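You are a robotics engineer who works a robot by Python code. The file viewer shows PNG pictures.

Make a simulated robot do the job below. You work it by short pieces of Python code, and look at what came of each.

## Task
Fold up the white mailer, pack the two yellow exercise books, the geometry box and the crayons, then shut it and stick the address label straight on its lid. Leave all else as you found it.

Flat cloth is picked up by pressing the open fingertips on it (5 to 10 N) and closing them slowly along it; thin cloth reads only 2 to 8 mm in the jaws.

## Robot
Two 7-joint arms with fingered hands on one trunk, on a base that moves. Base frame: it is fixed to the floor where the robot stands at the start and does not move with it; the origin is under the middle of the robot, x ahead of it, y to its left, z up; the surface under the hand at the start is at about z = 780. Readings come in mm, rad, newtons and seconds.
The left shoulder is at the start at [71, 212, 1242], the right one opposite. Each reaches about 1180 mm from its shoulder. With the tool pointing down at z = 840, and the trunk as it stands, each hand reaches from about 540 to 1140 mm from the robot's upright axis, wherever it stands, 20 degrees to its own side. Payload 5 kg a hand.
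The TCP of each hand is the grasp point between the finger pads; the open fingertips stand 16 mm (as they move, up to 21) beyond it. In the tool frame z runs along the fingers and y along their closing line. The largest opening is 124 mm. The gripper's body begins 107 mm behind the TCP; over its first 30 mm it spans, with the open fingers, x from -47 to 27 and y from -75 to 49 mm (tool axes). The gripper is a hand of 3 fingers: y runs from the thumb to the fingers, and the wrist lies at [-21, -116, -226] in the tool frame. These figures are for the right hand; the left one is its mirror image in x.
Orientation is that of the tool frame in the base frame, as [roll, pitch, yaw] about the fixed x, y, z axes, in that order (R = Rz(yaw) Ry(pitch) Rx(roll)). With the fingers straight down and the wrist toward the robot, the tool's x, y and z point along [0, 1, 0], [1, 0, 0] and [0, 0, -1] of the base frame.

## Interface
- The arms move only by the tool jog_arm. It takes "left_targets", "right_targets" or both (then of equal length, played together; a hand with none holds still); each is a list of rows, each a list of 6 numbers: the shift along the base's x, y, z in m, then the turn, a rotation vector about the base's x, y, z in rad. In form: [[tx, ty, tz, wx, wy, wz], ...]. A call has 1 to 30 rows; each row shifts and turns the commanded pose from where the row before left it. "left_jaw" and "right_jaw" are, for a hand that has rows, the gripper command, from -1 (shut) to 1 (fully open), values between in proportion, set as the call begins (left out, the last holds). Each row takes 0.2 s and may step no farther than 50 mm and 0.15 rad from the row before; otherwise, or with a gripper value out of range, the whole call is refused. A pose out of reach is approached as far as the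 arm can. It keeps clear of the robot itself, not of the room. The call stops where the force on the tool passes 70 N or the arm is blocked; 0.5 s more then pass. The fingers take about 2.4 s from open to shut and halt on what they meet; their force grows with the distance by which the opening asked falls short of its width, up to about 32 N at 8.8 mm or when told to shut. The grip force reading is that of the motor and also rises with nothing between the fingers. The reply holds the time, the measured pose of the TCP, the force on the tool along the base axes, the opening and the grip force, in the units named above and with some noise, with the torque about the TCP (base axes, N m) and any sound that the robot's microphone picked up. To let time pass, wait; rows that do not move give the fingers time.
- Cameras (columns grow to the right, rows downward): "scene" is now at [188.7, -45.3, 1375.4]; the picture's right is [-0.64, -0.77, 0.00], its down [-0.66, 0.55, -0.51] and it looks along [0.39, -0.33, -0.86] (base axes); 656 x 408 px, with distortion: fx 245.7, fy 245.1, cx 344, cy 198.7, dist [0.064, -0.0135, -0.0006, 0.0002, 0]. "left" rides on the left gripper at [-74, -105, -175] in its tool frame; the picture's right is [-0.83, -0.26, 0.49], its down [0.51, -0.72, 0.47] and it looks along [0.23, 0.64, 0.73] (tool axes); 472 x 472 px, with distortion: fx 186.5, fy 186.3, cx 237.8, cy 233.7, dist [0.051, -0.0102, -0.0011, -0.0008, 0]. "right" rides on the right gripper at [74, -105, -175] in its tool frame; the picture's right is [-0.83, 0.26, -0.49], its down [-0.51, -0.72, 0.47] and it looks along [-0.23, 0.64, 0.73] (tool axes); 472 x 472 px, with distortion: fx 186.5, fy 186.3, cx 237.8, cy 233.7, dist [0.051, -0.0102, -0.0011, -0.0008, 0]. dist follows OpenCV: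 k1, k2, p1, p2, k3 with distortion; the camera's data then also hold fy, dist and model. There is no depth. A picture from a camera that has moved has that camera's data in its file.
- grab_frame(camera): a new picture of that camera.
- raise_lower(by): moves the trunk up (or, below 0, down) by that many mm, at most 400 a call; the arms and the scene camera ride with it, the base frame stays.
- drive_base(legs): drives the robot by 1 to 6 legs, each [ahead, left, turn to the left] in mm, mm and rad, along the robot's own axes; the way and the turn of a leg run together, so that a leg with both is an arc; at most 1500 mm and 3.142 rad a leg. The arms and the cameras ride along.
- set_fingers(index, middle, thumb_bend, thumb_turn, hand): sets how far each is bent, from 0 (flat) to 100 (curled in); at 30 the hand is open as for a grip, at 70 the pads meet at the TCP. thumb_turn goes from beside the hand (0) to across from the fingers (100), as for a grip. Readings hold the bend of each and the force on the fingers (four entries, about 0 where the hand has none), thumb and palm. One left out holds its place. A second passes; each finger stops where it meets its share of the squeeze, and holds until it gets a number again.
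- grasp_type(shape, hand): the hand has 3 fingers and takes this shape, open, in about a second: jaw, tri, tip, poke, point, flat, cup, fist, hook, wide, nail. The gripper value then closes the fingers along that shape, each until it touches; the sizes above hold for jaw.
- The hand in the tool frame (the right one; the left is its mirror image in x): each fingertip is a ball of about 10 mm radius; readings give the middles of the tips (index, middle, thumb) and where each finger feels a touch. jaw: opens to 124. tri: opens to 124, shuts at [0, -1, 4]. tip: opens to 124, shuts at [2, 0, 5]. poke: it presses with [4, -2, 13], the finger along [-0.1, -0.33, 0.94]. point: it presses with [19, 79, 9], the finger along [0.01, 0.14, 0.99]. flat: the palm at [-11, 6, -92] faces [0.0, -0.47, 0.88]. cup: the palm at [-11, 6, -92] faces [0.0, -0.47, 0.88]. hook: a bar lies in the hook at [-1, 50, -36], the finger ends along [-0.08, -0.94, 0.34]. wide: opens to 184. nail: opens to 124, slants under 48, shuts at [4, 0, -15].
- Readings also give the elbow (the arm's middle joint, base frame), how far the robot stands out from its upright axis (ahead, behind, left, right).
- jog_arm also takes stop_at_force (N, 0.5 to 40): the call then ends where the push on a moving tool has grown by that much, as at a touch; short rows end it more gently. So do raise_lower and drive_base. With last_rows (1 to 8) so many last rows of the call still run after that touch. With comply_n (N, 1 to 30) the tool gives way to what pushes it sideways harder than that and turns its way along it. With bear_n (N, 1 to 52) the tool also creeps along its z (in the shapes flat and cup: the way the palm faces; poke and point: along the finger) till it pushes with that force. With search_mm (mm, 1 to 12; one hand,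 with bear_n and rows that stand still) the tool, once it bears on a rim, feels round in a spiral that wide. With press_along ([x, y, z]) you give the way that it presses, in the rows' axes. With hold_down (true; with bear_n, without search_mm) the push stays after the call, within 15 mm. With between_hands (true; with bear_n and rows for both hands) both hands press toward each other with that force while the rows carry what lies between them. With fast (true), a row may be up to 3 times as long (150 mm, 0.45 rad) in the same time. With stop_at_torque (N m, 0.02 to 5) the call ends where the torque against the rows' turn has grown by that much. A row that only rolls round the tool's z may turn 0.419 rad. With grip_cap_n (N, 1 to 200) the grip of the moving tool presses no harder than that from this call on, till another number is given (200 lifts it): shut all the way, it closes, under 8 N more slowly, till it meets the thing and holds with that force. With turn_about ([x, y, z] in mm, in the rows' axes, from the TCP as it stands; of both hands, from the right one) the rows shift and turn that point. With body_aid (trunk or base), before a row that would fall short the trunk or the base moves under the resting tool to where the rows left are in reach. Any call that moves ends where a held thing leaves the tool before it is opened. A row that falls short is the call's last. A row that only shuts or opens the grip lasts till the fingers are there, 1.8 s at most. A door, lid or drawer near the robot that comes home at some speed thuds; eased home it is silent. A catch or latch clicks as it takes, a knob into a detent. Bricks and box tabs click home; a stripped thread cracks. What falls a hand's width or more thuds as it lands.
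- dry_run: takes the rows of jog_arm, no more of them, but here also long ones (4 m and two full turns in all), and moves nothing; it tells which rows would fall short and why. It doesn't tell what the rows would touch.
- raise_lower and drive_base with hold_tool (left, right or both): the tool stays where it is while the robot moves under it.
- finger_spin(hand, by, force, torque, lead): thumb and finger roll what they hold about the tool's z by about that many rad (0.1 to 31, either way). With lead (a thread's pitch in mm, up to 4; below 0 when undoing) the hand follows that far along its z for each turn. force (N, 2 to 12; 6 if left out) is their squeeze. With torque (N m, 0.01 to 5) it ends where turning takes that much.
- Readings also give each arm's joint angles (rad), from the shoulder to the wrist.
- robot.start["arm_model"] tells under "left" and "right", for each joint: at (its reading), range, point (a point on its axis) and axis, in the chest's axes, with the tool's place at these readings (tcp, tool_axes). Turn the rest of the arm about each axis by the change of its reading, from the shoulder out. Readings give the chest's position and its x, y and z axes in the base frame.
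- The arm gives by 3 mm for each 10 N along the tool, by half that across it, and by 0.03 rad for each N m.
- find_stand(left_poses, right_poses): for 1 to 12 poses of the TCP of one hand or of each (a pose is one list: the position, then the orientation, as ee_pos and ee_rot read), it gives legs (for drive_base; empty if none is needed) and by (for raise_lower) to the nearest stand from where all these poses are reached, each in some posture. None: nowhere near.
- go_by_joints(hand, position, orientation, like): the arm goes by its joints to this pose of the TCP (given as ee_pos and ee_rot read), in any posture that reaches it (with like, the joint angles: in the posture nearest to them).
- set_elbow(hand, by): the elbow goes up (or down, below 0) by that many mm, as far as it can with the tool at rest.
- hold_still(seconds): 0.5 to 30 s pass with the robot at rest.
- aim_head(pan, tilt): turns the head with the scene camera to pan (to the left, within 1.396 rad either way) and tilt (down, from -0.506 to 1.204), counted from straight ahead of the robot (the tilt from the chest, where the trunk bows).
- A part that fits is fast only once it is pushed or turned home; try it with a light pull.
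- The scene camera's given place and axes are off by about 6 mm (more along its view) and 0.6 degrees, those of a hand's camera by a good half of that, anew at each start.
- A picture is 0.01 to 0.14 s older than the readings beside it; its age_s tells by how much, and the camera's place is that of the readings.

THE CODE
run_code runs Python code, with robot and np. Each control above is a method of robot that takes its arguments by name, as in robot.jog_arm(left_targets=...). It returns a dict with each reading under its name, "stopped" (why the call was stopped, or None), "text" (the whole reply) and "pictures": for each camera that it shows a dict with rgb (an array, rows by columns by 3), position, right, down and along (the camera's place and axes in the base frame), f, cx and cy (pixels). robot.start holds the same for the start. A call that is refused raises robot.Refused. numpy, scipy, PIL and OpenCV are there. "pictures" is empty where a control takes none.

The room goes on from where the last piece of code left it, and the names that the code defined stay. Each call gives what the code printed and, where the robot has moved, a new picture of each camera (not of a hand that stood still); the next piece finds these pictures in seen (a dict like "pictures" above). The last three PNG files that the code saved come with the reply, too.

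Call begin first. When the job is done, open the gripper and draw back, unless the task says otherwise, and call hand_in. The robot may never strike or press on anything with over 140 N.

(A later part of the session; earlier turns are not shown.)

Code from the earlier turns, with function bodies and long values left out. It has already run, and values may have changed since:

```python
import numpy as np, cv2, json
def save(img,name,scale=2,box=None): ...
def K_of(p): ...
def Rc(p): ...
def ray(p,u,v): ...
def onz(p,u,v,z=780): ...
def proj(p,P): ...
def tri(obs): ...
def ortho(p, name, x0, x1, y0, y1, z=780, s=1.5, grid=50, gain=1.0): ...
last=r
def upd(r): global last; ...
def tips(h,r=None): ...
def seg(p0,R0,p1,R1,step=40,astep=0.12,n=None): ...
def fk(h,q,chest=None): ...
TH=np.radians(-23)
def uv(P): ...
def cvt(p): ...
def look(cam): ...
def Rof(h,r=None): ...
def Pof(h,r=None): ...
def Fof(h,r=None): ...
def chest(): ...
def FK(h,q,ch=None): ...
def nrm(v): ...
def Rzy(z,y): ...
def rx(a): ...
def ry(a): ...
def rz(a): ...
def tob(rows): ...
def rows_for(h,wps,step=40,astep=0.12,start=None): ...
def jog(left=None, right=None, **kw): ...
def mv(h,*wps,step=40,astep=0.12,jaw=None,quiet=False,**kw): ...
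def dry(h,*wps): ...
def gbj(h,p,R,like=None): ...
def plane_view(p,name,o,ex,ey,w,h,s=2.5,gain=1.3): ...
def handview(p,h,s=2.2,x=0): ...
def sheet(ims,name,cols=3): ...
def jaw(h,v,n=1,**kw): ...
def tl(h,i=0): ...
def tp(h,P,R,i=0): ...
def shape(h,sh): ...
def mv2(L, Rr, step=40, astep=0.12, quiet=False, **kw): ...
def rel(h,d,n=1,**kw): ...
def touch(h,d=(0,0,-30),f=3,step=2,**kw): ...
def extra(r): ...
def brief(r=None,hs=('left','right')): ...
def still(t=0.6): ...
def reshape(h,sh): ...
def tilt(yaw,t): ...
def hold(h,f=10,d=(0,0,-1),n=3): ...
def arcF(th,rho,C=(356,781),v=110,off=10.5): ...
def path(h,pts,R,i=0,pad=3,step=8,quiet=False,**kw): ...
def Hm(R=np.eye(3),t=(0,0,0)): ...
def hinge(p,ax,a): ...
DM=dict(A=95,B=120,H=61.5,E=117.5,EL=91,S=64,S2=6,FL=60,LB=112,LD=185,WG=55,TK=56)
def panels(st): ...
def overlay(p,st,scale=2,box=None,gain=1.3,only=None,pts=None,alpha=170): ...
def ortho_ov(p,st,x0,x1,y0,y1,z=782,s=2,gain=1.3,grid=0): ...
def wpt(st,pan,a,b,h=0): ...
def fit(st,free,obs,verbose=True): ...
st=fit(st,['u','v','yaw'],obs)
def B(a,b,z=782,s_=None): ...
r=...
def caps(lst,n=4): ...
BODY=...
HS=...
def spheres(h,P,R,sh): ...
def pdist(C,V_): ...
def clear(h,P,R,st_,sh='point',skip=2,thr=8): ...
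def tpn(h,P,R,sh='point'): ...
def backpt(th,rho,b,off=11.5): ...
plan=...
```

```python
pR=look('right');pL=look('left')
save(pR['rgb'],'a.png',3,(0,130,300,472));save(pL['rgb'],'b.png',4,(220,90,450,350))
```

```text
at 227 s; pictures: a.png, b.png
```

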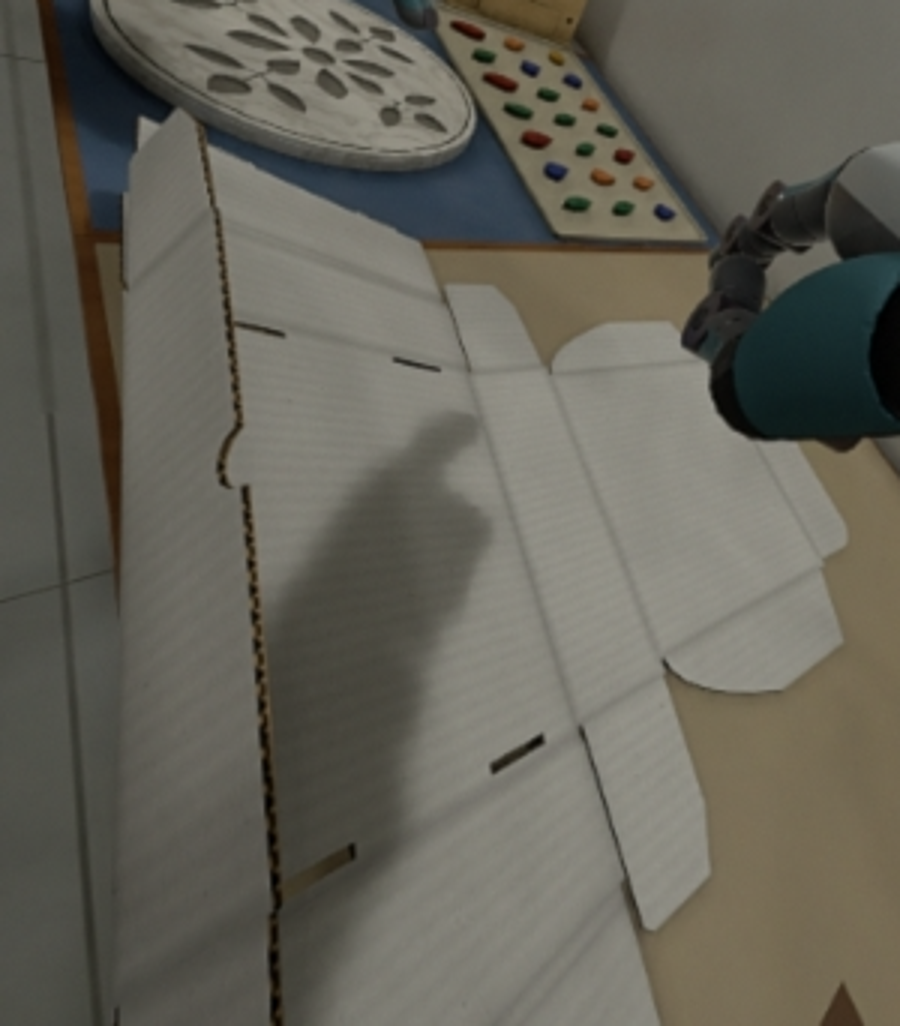

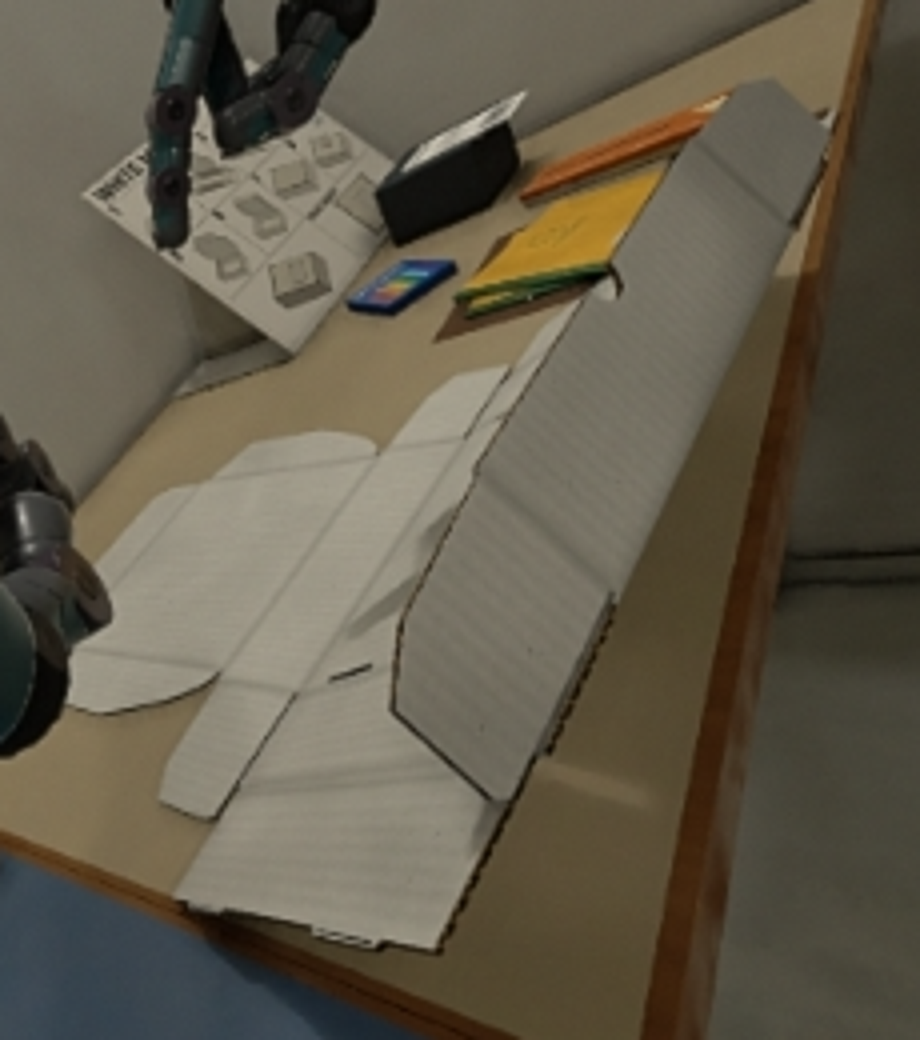

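```python
import inspect
_pan=panels
def panels(st):
    P,M=_pan(st)
    tb=st.get('tb',0)
    if tb:
        M0=M['base'];X=M0@hinge((DM['A'],0,0),(0,1,0),tb)@np.linalg.inv(M0)
        P={k:(X[:3,:3]@v.T).T+X[:3,3] for k,v in P.items()};M={k:X@m for k,m in M.items()}
    return P,M
def zo(p,box,sc,lst): return [(p,box[0]+(x+0.5)/sc-0.5,box[1]+(y+0.5)/sc-0.5,pan,a,b) for x,y,pan,a,b in lst]
oR=zo(pR,(0,130),3,[(492,769,'base',32,-116),(543,739,'base',68,-116),(354,852,'base',-32,-116),(394,360,'base',32,116),(440,369,'base',68,116),(284,335,'base',-32,116),(581,727,'base',96,-119),(666,662,'b',157,-113),(843,643,'wr',316.5,-165),(710,873,'ebr',139,-208.5),(553,372,'b',157,113),(245,488,'f',-156.5,-11),(240,426,'f',-156.5,11)])
oL=zo(pL,(220,90),4,[(330,679,'base',68,116),(371,665,'base',32,116),(296,693,'base',96,119),(219,675,'b',157,113),(160,800,'ebl',139,208.5),(392,708,'efl',-139,208.5),(440,951,'rl',-89,250),(176,897,'rl',89,250),(612,594,'base',-95,120),(378,453,'b',157,-113),(466,437,'base',96,-119)])
st.update(tb=25,b=25)
sR=fit(st,['u','v','yaw','tb','b','f'],oR)
sL=fit(st,['u','v','yaw','tb','b','f'],oL)
st=fit(st,['u','v','yaw','tb','b','f'],oR+oL)
CAL=[(dict(st),oR,'right'),(dict(st),oL,'left')]
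```

```text
{'u': 396.2, 'v': 127.2, 'yaw': -3.3, 'tb': 25.8, 'b': 25.8, 'f': 88.9} res [-0.2  0.4  0.5 -0.   0.  -0.3 -0.1  0.1  0.2  0.5  0.4  0.5 -0.3 -0.6 -1.3  0.2  0.5 -0.1 -0.1 -0.1 -1.3  0.5  0.  -0.6 -0.1  0.7]
{'u': 391.9, 'v': 126.1, 'yaw': -3.2, 'tb': 26.4, 'b': 31.1, 'f': 90.1} res [ 0.3  1.1  0.6  1.2  1.2  0.9  1.  -1.   0.3 -0.2  0.2  0.8 -0.  -3.7  1.6 -0.8 -1.1  1.5 -0.2  0.4 -0.6  1.6]
{'u': 394.9, 'v': 126.3, 'yaw': -2.9, 'tb': 26.3, 'b': 26.9, 'f': 88.8} res [-0.2  1.   0.4  0.4  0.3  0.8 -1.   0.3 -0.7  0.7 -0.7  0.6 -0.5 -0.3 -1.4  0.1  0.8 -0.9  0.1 -0.2 -2.   0.4  0.  -0.  -0.3  1.1 -0.8  1.3 -0.6  1.3  0.1  1.1  0.9  0.4  0.1  0.8 -0.4  0.8 -1.2
 -4.   0.8 -0.7 -2.9  1.7 -0.9  1.9 -2.   2. ]
at 227 s; pictures: none, as the robot has not moved
```

```python
st=sR
RRh=tilt(87,10)
for z in (900,860,830,820): print(z,clear('right',*tpn('right',B(35,10,z),RRh),st))
print(clear('right',*tpn('right',B(35,10,790),RRh),dict(st,tb=0)))
mv('right',tp('right',B(35,10,960),RRh),tp('right',B(35,10,835),RRh),quiet=True)
path('right',[B(35,10,794)],RRh,step=5)
hold('right',18,n=6)
st.update(tb=0,b=22)
sheet([overlay(look('right'),st,1.5),overlay(look('left'),st,1.5)],'a.png')
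```

```text
900 {}
860 {}
830 {}
820 {'base': (4, 2)}
{'base': (5, 2), 'table': (8, 2)}
R P [445.2  58.7 780.9] z [ 0.    0.17 -0.99] y [0.05 0.98 0.17] F [-0.1  0.2  0.2] w 0.0 ff [0.0, 0.1, 0.0, 0.0] elb [ 107. -365.  999.] q [ 1.2  0.8 -1.   1.7  1.7 -1.1 -1. ] 
    tips [[430.7, 136.0, 794.8], [458.8, 37.5, 847.3], [423.4, 90.9, 818.5]] 
R P [444.1  59.  771.3] z [ 0.01  0.21 -0.98] y [0.06 0.98 0.21] F [-0.6 -3.4 10.5] w 0.0 ff [15.8, 0.0, 0.0, 0.0] elb [ 105. -362.  987.] q [ 1.2  0.8 -1.   1.6  1.7 -1.  -1. ] 
    tips [[429.8, 136.2, 788.4], [457.6, 35.1, 836.8], [422.5, 89.8, 810.2]] touch [[429.8, 137.1, 783.1], None, None]
  * right_still pressing with : 18
at 234 s; pictures: scene, right, a.png
```

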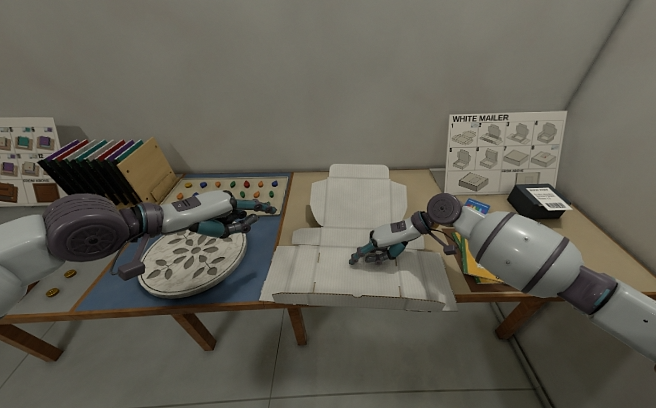

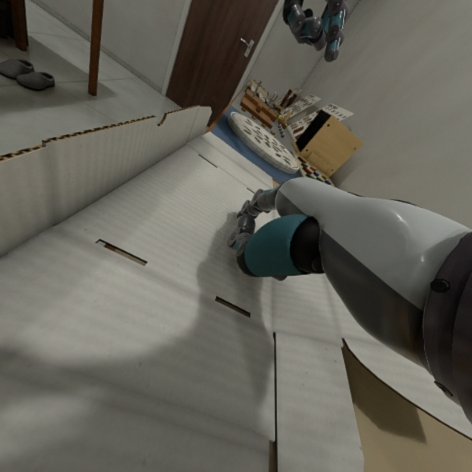

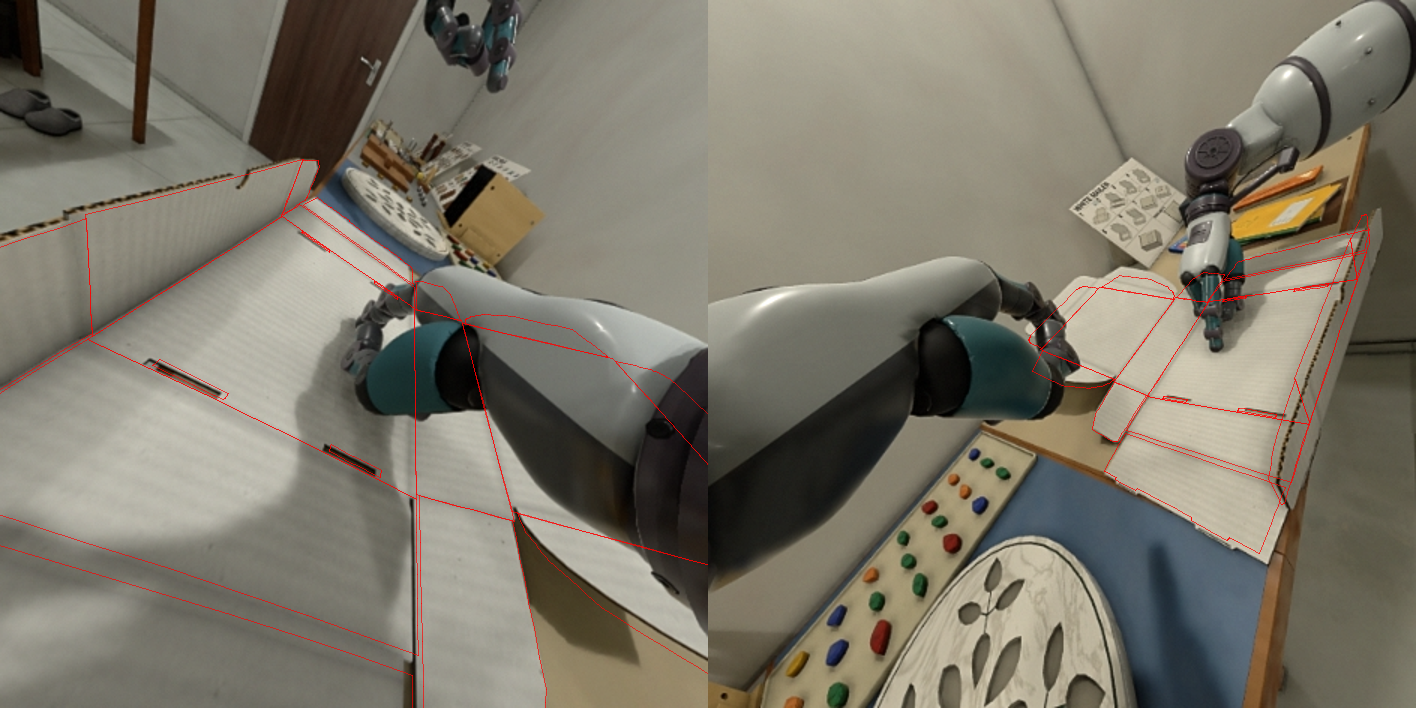

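```python
st.update(u=393.5,v=126.5,b=22,f=88)
YW=-108
plan=[(22,125,100,42),(32,105,95,42),(45,75,90,42),(60,52,80,42),(75,50,70,40),(90,50,60,32),(105,50,50,22),(120,50,50,15),(136,50,50,10)]
w=[tp('left',backpt(22,125,260)+[0,0,60],tilt(YW,42)),tp('left',backpt(22,125,200)+[0,0,-8],tilt(YW,42))]+[tp('left',backpt(*p_[:3]),tilt(YW,p_[3])) for p_ in plan]
dry('left',*w)
for P,R in w[:3]: print(clear('left',P,R,st))
```

```text
left hand would fall short: row 1, 2, 3, 4, 5 (row 1: the arm is stretched; short by 49.0 mm and 0.192 rad; another posture of the arm reaches the last pose; with body_aid the robot looks for a place from which the rows are in reach)
{}
{'table': (-3, 19)}
{'lid': (-2, 3), 'wl': (-13, 7), 'table': (5, 19)}
at 234 s; pictures: scene
```

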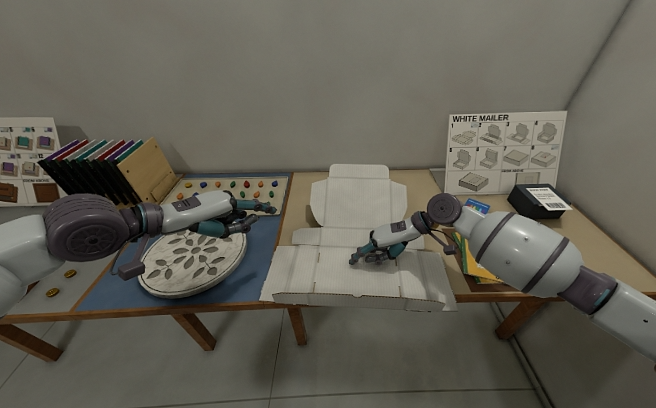

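```python
mv('left',([460,450,1000],tilt(-70,25)),quiet=True)
r=upd(robot.drive_base(legs=[[150,0,0]],hold_tool='both'));brief(r)
plan=[(22,130,105,40),(32,110,98,42),(45,75,90,42),(60,52,80,42),(75,50,70,40),(90,50,60,32),(105,50,50,22),(120,50,50,15),(136,50,50,10)]
w=[tp('left',backpt(22,130,260)+[0,0,60],tilt(YW,40)),tp('left',backpt(22,130,200)+[0,0,-6],tilt(YW,40))]+[tp('left',backpt(*p_[:3]),tilt(YW,p_[3])) for p_ in plan]
dry('left',*w)
for P,R in w[:3]: print(clear('left',P,R,st))
```

```text
L P [ 461.4  450.3 1001.1] z [ 0.14 -0.4  -0.9 ] y [ 0.31 -0.85  0.43] F [ 0.3 -0.5  0.2] w 0.1 ff [0.1, 0.0, 0.0, 0.0] elb [  32.  851. 1232.] q [ 0.6  1.6 -0.3  2.1  2.5 -0.7 -1.2] 
    tips [[467.8, 377.3, 1034.8], [462.2, 490.6, 1061.0], [446.8, 425.0, 1046.9]] 
R P [445.3  61.2 772.8] z [ 0.    0.22 -0.98] y [0.05 0.97 0.22] F [-2.2 -0.8 18.2] w 119.2 ff [18.6, 0.0, 0.0, 0.1] elb [ 166. -428. 1004.] q [ 1.   1.  -1.   2.   1.6 -0.9 -0.9] 
    tips [[430.6, 136.9, 789.1], [458.9, 36.7, 838.1], [423.7, 91.6, 811.9]] touch [[430.1, 137.5, 783.5], None, None]
  * right_still pressing with : 18
every row is in reach
{}
{'table': (4, 19)}
{'lid': (-1, 2), 'wl': (-11, 6)}
at 240 s; pictures: scene, right, left
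```

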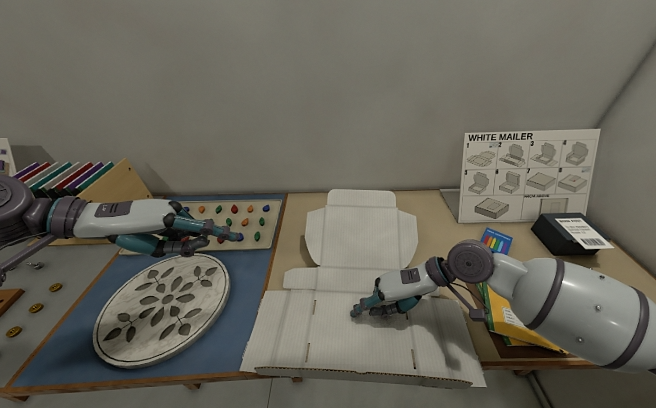

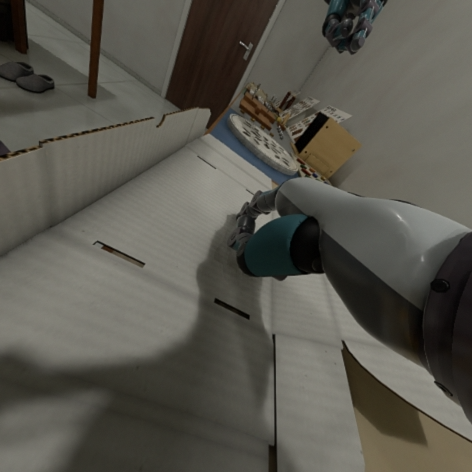

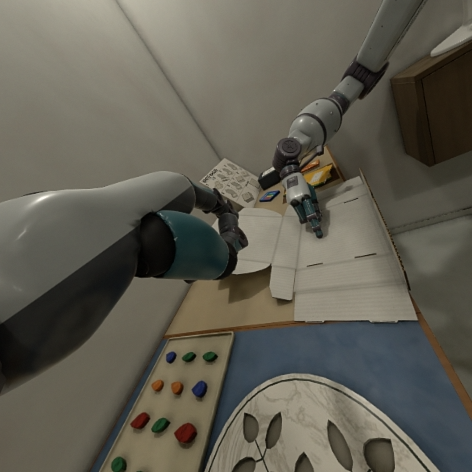

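```python
def Bz(a,b,z): return B(a,b,z)
Ra=tilt(YW,35)
mv('left',tp('left',Bz(212,240,900),Ra),tp('left',Bz(212,195,835),Ra),step=25)
mv('left',tp('left',Bz(212,183,816),Ra),step=10)
sheet([overlay(look('left'),st,1.5,only=['lid','wl','b','ebl']),overlay(look('scene'),None,3,box=(180,170,420,400))],'a.png')
```

```text
L P [655.1 365.1 791. ] z [-0.18 -0.55 -0.82] y [-0.25 -0.78  0.57] F [ 0.4 -0.1  0.7] w 0.1 ff [0.0, 0.0, 0.0, 0.0] elb [312. 617. 975.] q [ 1.3  0.6 -0.7  1.   2.1 -1.7 -1.7] 
    tips [[617.8, 309.8, 836.3], [683.3, 405.7, 843.7], [630.6, 361.6, 839.4]] 
  * right_still pressing with : 18
L P [653.  351.2 769.8] z [-0.18 -0.55 -0.82] y [-0.25 -0.78  0.57] F [-0.2  0.2  0.1] w 0.1 ff [0.0, 0.0, 0.1, 0.0] elb [309. 607. 966.] q [ 1.3  0.6 -0.8  1.   2.1 -1.7 -1.7] 
    tips [[615.7, 295.9, 815.1], [681.2, 391.8, 822.5], [628.5, 347.6, 818.2]] 
  * right_still pressing with : 18
at 244 s; pictures: scene, right, left, a.png
```

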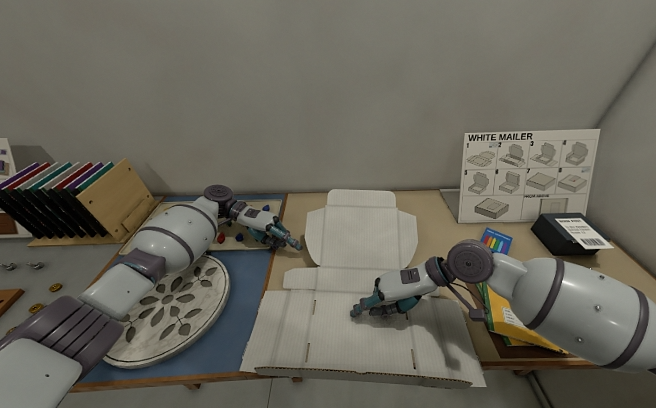

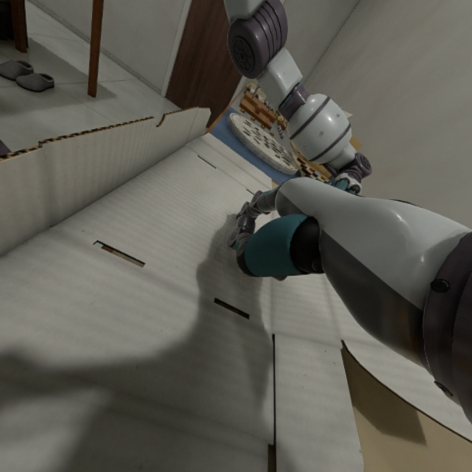

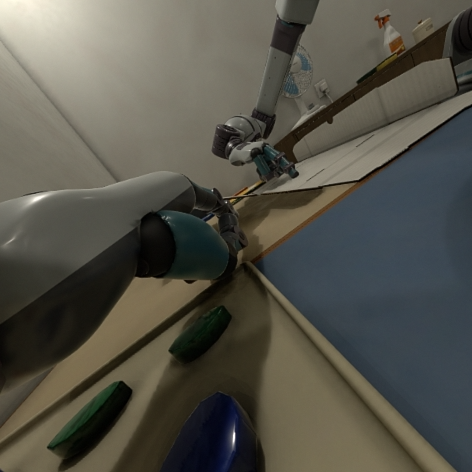

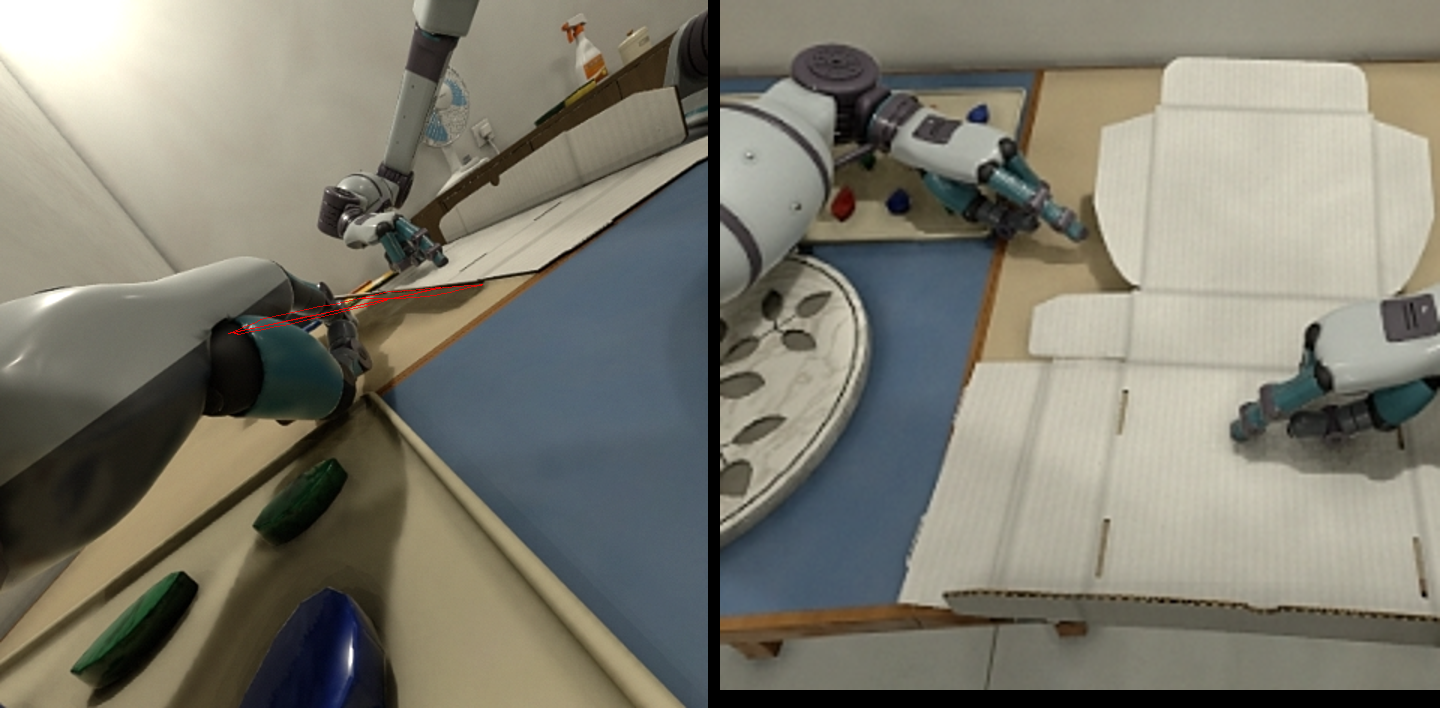

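```python
pts=[Bz(212,160,814),Bz(210,135,818),backpt(32,115,105),backpt(40,95,92)]
Rs=[tilt(YW,35),tilt(YW,36),tilt(YW,38),tilt(YW,40)]
path('left',pts,Rs,step=6)
pA=look('scene')
pts=[backpt(50,70,82),backpt(62,52,72),backpt(75,50,60)]
path('left',pts,[tilt(YW,40),tilt(YW,40),tilt(YW,38)],step=6)
brief(hs=('right',))
st.update(b=75)
sheet([overlay(look('left'),st,1.5,only=['lid','wl','b','ebl','base']),overlay(look('scene'),st,3,box=(220,130,460,400),only=['lid','wl','b','ebl','base','t'])],'a.png')
```

```text
L P [611.2 260.6 783.4] z [-0.2  -0.61 -0.77] y [-0.25 -0.73  0.64] F [ 0.9  0.3 -1.1] w 119.1 ff [1.4, 0.0, 0.0, 0.0] elb [282. 600. 928.] q [ 1.2  0.5 -0.7  1.2  2.1 -1.5 -1.6] 
    tips [[574.5, 210.3, 832.6], [640.8, 305.1, 832.0], [587.6, 261.4, 832.4]] touch [[579.9, 249.6, 871.0], None, None]
  * right_still pressing with : 18
L P [552.2 231.3 778.9] z [-0.19 -0.59 -0.79] y [-0.24 -0.75  0.62] F [ 3.5  0.7 -2.1] w 119.1 ff [3.8, 0.0, 0.0, 0.0] elb [243. 628. 920.] q [ 1.1  0.6 -0.7  1.4  2.1 -1.4 -1.5] 
    tips [[516.1, 179.1, 826.4], [581.4, 274.5, 828.9], [528.6, 230.3, 827.9]] touch [[510.8, 193.2, 843.8], None, None]
  * right_still pressing with : 18
R P [445.9  61.  772.6] z [ 0.01  0.21 -0.98] y [0.05 0.98 0.21] F [-2.2 -0.8 17.4] w 119.2 ff [17.5, 0.0, 0.0, 0.0] elb [ 165. -431. 1008.] q [ 1.   1.  -1.   2.   1.6 -0.9 -0.9] 
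    tips [[431.6, 137.2, 788.8], [459.4, 36.9, 838.1], [424.2, 91.6, 811.5]] touch [[430.5, 137.4, 783.1], None, None]
  * right_still pressing with : 18
at 252 s; pictures: scene, right, left, a.png
```

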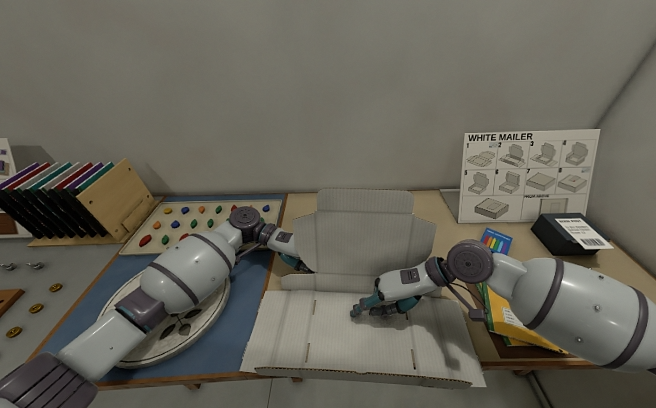

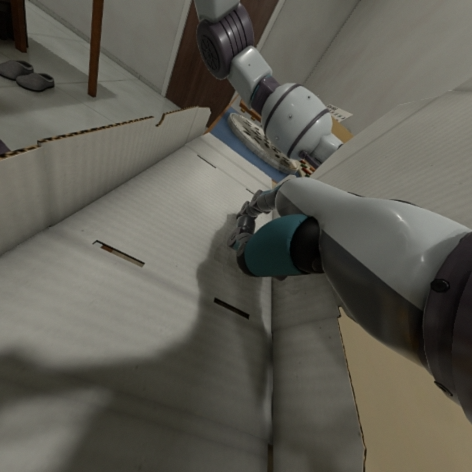

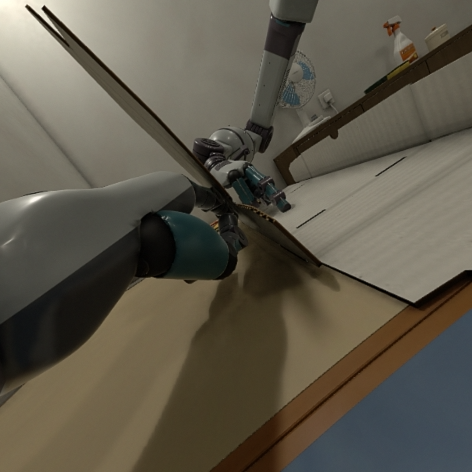

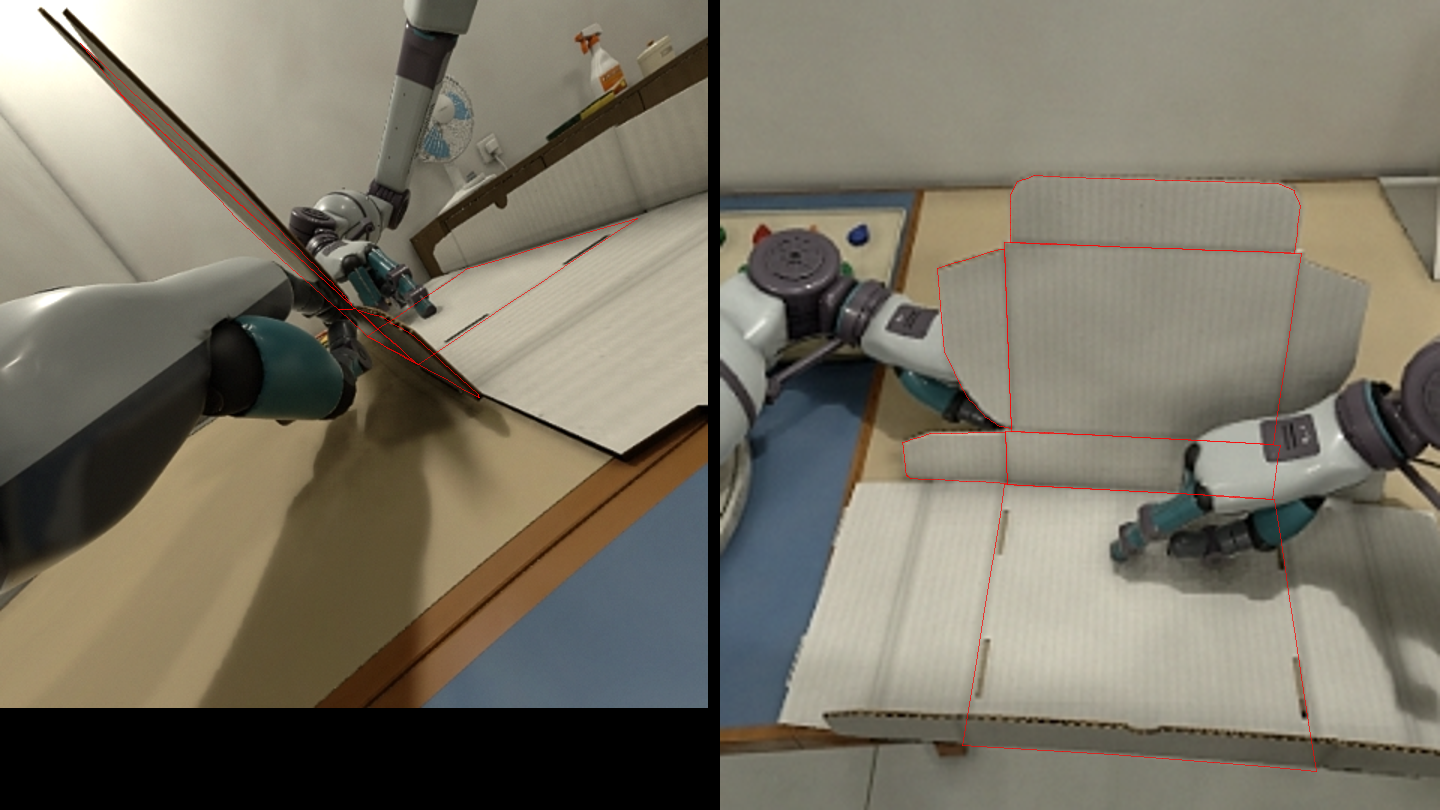

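```python
res=[]
for a in (-70,-60,-50,-40):
  for b in (-20,-50,-80):
    for yaw in (70,77,84,91):
      for t in (10,18,25):
        P,R=tpn('right',B(a,b,789),tilt(yaw+st['yaw'],t+3))
        c=clear('right',P,R,dict(st,b=137),thr=40)
        lidc=min([c[k][0] for k in c if k in('lid','wr','b','ebr','t')]+[40]);fc=min([c[k][0] for k in c if k in('f','efr')]+[40]);bc=min([c[k][0] for k in c if k in('sr','rr')]+[40])
        res.append((min(lidc+8,fc,bc),a,b,yaw,t,lidc,fc,bc))
res.sort(reverse=True)
for x in res[:12]: print(x)
print([x for x in res if x[2]==-20][:3],[x for x in res if x[2]==-50][:3])
```

```text
(6, -40, -50, 77, 18, 0, 16, 6)
(6, -40, -80, 77, 18, 3, 17, 6)
(6, -40, -80, 70, 10, -2, 6, 17)
(6, -50, -20, 77, 18, 1, 6, 9)
(6, -50, -50, 77, 18, 7, 6, 6)
(6, -50, -80, 84, 18, 3, 21, 6)
(6, -50, -80, 77, 18, 10, 7, 6)
(6, -50, -80, 77, 10, -2, 9, 17)
(6, -60, -50, 84, 18, 4, 11, 6)
(6, -60, -80, 91, 18, 1, 20, 6)
(6, -60, -80, 84, 18, 9, 11, 6)
(6, -60, -80, 84, 10, -2, 12, 17)
[(6, -50, -20, 77, 18, 1, 6, 9), (4, -60, -20, 91, 25, -1, 20, 4), (4, -70, -20, 91, 25, 5, 10, 4)] [(6, -40, -50, 77, 18, 0, 16, 6), (6, -50, -50, 77, 18, 7, 6, 6), (6, -60, -50, 84, 18, 4, 11, 6)]
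at 252 s; pictures: none, as the robot has not moved
```

```python
path('left',[backpt(60,52,65),backpt(45,55,70),backpt(38,62,72)],[tilt(YW,38),tilt(YW,38),tilt(YW,36)],step=6)
rel('right',[0,0,22],3)
Rh2=tilt(79+st['yaw'],16)
still(0.5)
mv('right',tp('right',B(-48,-30,803),Rh2),tp('right',B(-48,-30,794),Rh2),step=15)
hold('right',18,n=7)
sheet([overlay(look('right'),dict(st,b=40),1.5,only=['f','base','b']),overlay(look('scene'),dict(st,b=40),3,box=(220,130,460,400),only=['lid','wl','b','ebl','base','t'])],'a.png')
```

```text
L P [585.  242.8 768.3] z [-0.18 -0.56 -0.81] y [-0.25 -0.77  0.59] F [ 1.1  0.1 -1.4] w 0.0 ff [0.8, 0.1, 0.0, 0.1] elb [265. 614. 927.] q [ 1.1  0.6 -0.8  1.3  2.1 -1.4 -1.6] 
    tips [[546.9, 188.8, 813.9], [613.1, 284.4, 820.2], [560.3, 240.4, 816.7]] touch [[550.9, 226.9, 853.2], None, None]
  * right_still pressing with : 18
R P [344.1  24.8 774. ] z [ 0.06  0.27 -0.96] y [0.24 0.93 0.28] F [-0.  -0.7  1.1] w 0.1 ff [0.0, 0.0, 0.0, 0.0] elb [  67. -492. 1077.] q [ 0.8  1.2 -1.   2.3  1.5 -0.5 -0.7] 
    tips [[344.5, 101.6, 795.7], [351.5, -5.5, 837.8], [328.0, 56.5, 814.8]] 
R P [343.6  23.9 761.5] z [ 0.07  0.3  -0.95] y [0.24 0.92 0.31] F [-0.3 -3.   9.9] w 0.1 ff [15.9, 0.0, 0.1, 0.0] elb [  63. -493. 1072.] q [ 0.8  1.2 -1.   2.3  1.5 -0.5 -0.8] 
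    tips [[344.0, 104.2, 788.7], [350.6, -8.7, 824.2], [327.4, 54.2, 803.3]] touch [[345.3, 103.3, 782.8], None, None]
  * right_still pressing with : 18
at 261 s; pictures: scene, right, left, a.png
```

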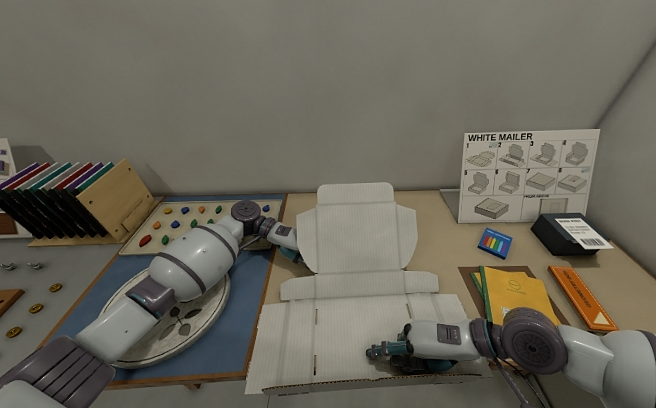

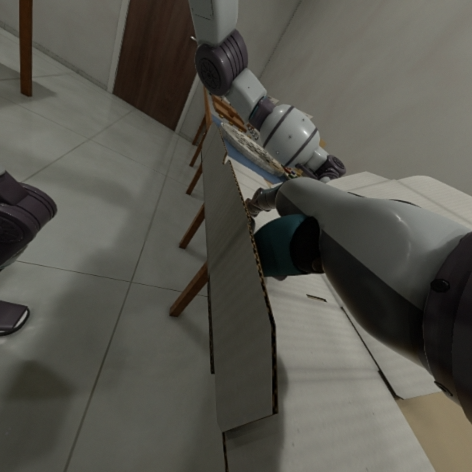

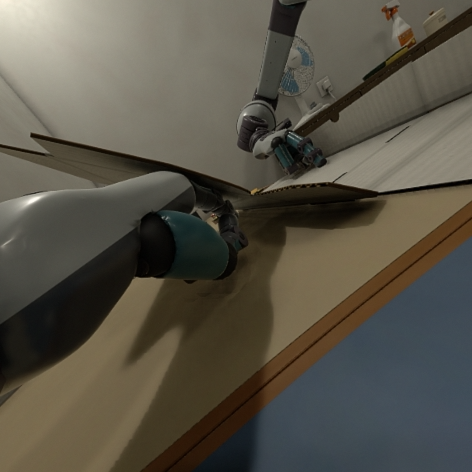

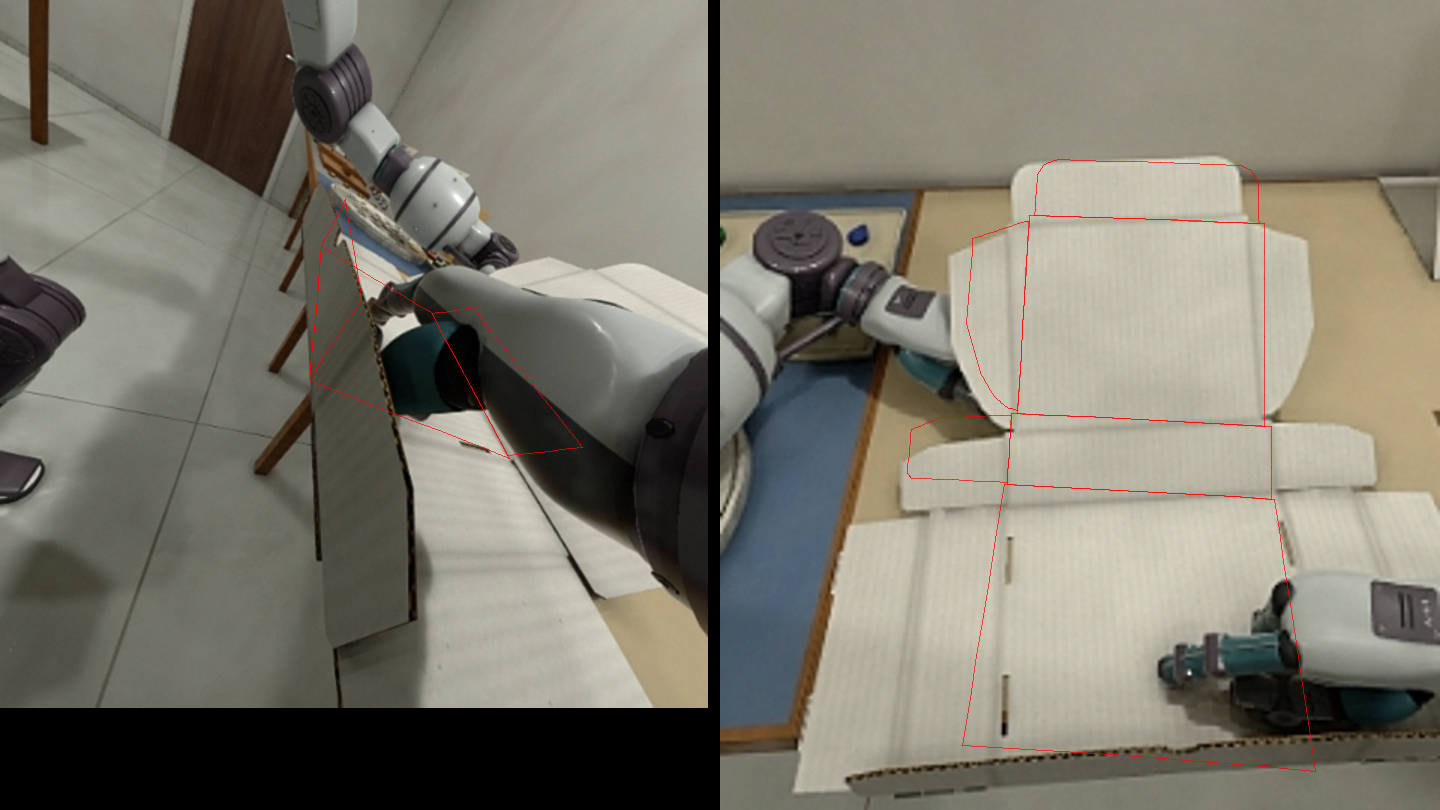

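```python
pS=look('scene')
oS=zo(pS,(220,130),3,[(x-720,y,*r_) for x,y,*r_ in [(1010,538,'base',68,116),(1009,583,'base',32,116),(1005,675,'base',-32,116),(1004,735,'base',-68,116),(1282,522,'base',68,-116),(1291,565,'base',32,-116),(1012,428,'b',157,113),(1266,418,'b',157,-113),(949,256,'wl',316.5,165),(1307,241,'wr',316.5,-165),(846,777,'efl',-139,208.5),(793,792,'rl',-89,250),(848,526,'rl',89,250)]])
st=fit(dict(st,b=40),['u','v','yaw','b','lid','f'],oS)
print(clear('right',Pof('right'),Rof('right'),st,thr=15));print(clear('right',Pof('right'),Rof('right'),dict(st,b=137),thr=15))
print(rz(-st['yaw'])@(tips('right')[0]-B(0,0)),rz(-st['yaw'])@(tips('left')[0]-B(0,0)))
```

```text
{'u': 386.2, 'v': 112.5, 'yaw': 3.4, 'b': 41.9, 'lid': 3.5, 'f': 90.3} res [-0.3  0.  -0.4 -0.1  0.  -0.2 -0.2 -0.2 -0.7  0.1  0.2  0.2 -0.1  1.8 -1.2  0.7 -0.2  0.3 -0.1  0.2  0.2  0.   1.6 -0.1  1.5 -0.4]
{'base': (-2, 2), 'f': (5, 31), 'efr': (1, 34), 'sr': (15, 19), 'table': (1, 2)}
{'base': (-2, 2), 'f': (5, 31), 'efr': (1, 34), 'sr': (15, 19), 'lid': (2, 50), 'wr': (-8, 54), 'table': (1, 2)}
[-42.581  -5.779   6.658] [165.049  67.655  31.263]
at 261 s; pictures: none, as the robot has not moved
```

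```python
YW=-110
pl=[(50,58,65,38),(62,50,55,38),(75,47,45,36),(88,47,40,30),(100,47,35,22),(112,47,35,16)]
path('left',[backpt(*q[:3]) for q in pl],[tilt(YW,q[3]) for q in pl],step=6)
brief(hs=('right',))
sheet([overlay(look('left'),dict(st,b=112,lid=0),1.5,only=['lid','wl','b','ebl','base']),overlay(look('scene'),dict(st,b=112,lid=0),2.5,box=(220,130,500,408),only=['lid','wl','b','ebl','base','t'])],'a.png')
```

```text
L P [518.4 216.3 808.8] z [-0.09 -0.26 -0.96] y [-0.32 -0.91  0.27] F [ 5.   0.7 -0.8] w 0.2 ff [4.3, 0.0, 0.0, 0.0] elb [262. 658. 962.] q [ 1.2  0.7 -0.9  1.7  1.8 -1.3 -1.2] 
    tips [[474.9, 151.1, 830.7], [541.0, 237.4, 874.1], [488.6, 199.3, 851.0]] touch [[465.1, 144.5, 825.6], None, None]
  * right_still pressing with : 18
R P [345.2  28.1 764.1] z [ 0.07  0.3  -0.95] y [0.24 0.92 0.31] F [-1.2  2.5 18. ] w 119.0 ff [17.9, 0.1, 0.0, 0.1] elb [  68. -491. 1072.] q [ 0.8  1.2 -1.   2.3  1.5 -0.5 -0.8] 
    tips [[345.3, 104.9, 789.2], [352.3, -4.7, 826.7], [329.0, 58.3, 806.0]] touch [[345.0, 103.5, 781.8], None, None]
  * right_still pressing with : 18
at 266 s; pictures: scene, right, left, a.png
```

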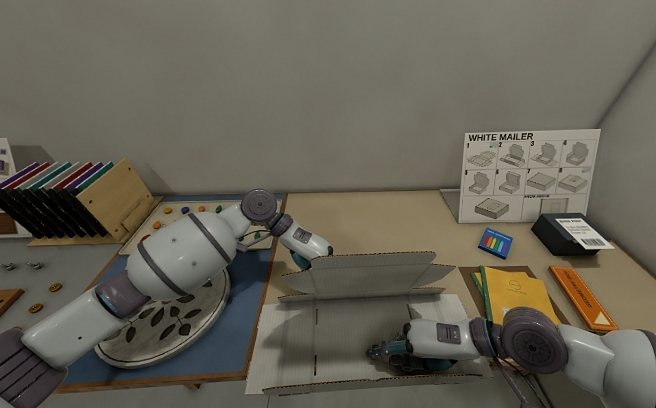

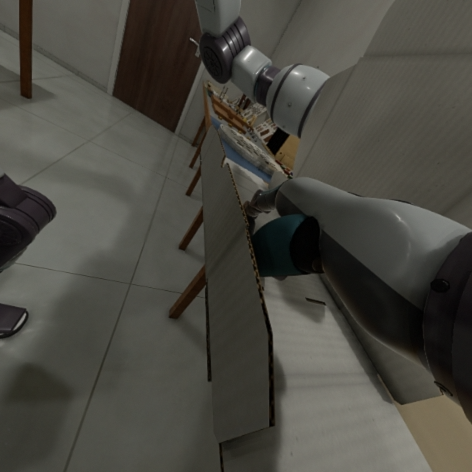

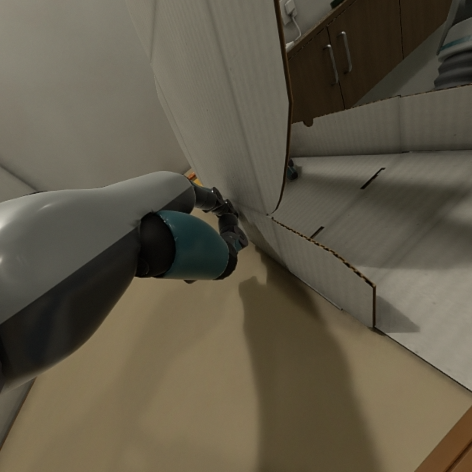

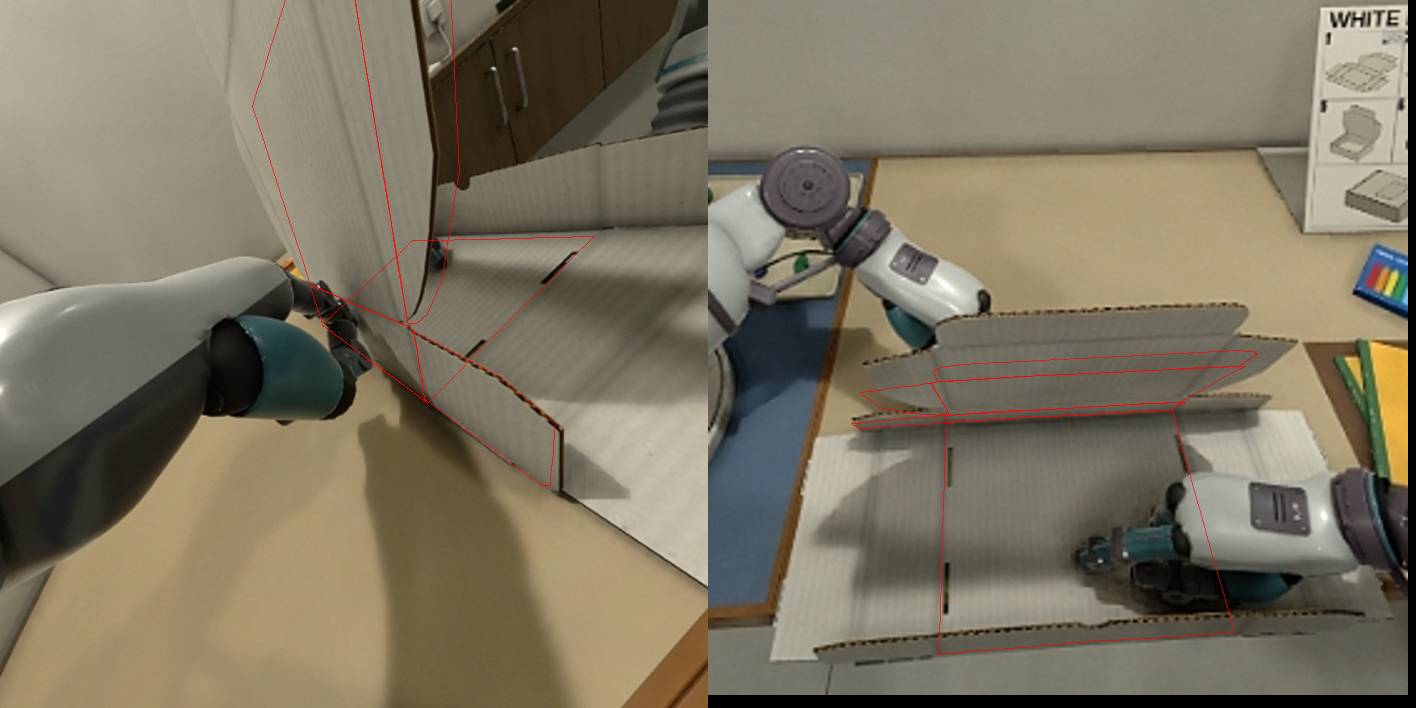

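```python
pl=[(122,47,35,14),(132,47,35,12),(141,47,35,12)]
path('left',[backpt(*q[:3]) for q in pl],[tilt(YW,q[3]) for q in pl],step=6)
brief(hs=('right',))
pA=look('left');pSA=look('scene')
pl=[(128,47,35,12),(112,47,35,16),(98,47,35,22),(84,47,38,30),(72,47,40,33)]
path('left',[backpt(*q[:3]) for q in pl],[tilt(YW,q[3]) for q in pl],step=6)
pB=look('left');pSB=look('scene')
on=['lid','wl','b','ebl','base','t']
sheet([overlay(pSA,dict(st,b=132,lid=0),2.5,box=(220,130,500,408),only=on),overlay(pSB,dict(st,b=88,lid=0),2.5,box=(220,130,500,408),only=on)],'a.png')
sheet([overlay(pA,dict(st,b=132,lid=0),1.5,only=on),overlay(pB,dict(st,b=88,lid=0),1.5,only=on)],'b.png')
```

```text
L P [493.4 216.2 805. ] z [-0.08 -0.2  -0.98] y [-0.33 -0.92  0.22] F [ 6.1 -0.4  3. ] w 118.8 ff [6.2, 0.1, 0.0, 0.0] elb [251. 668. 967.] q [ 1.2  0.7 -0.9  1.8  1.7 -1.3 -1.1] 
    tips [[450.6, 150.1, 823.3], [515.2, 233.3, 871.7], [462.9, 196.7, 845.7]] touch [[441.3, 144.2, 816.5], None, None]
  * right_still pressing with : 18
R P [345.1  28.3 764. ] z [ 0.07  0.3  -0.95] y [0.24 0.92 0.31] F [-0.9  3.1 18.7] w 119.0 ff [17.9, 0.0, 0.0, 0.0] elb [  68. -491. 1072.] q [ 0.8  1.2 -1.   2.3  1.5 -0.5 -0.8] 
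    tips [[345.5, 104.2, 789.9], [352.2, -4.5, 826.6], [329.0, 58.5, 805.9]] touch [[344.5, 104.4, 783.1], None, None]
  * right_still pressing with : 18
L P [540.2 215.4 778.5] z [-0.18 -0.51 -0.84] y [-0.31 -0.79  0.54] F [-0.  -0.1 -0.1] w 0.0 ff [0.1, 0.1, 0.1, 0.0] elb [250. 629. 923.] q [ 1.1  0.6 -0.8  1.5  2.  -1.4 -1.5] 
    tips [[499.5, 161.8, 818.8], [568.8, 252.6, 833.4], [514.1, 211.5, 826.0]] 
  * right_still pressing with : 18
at 272 s; pictures: scene, right, left, a.png, b.png
```

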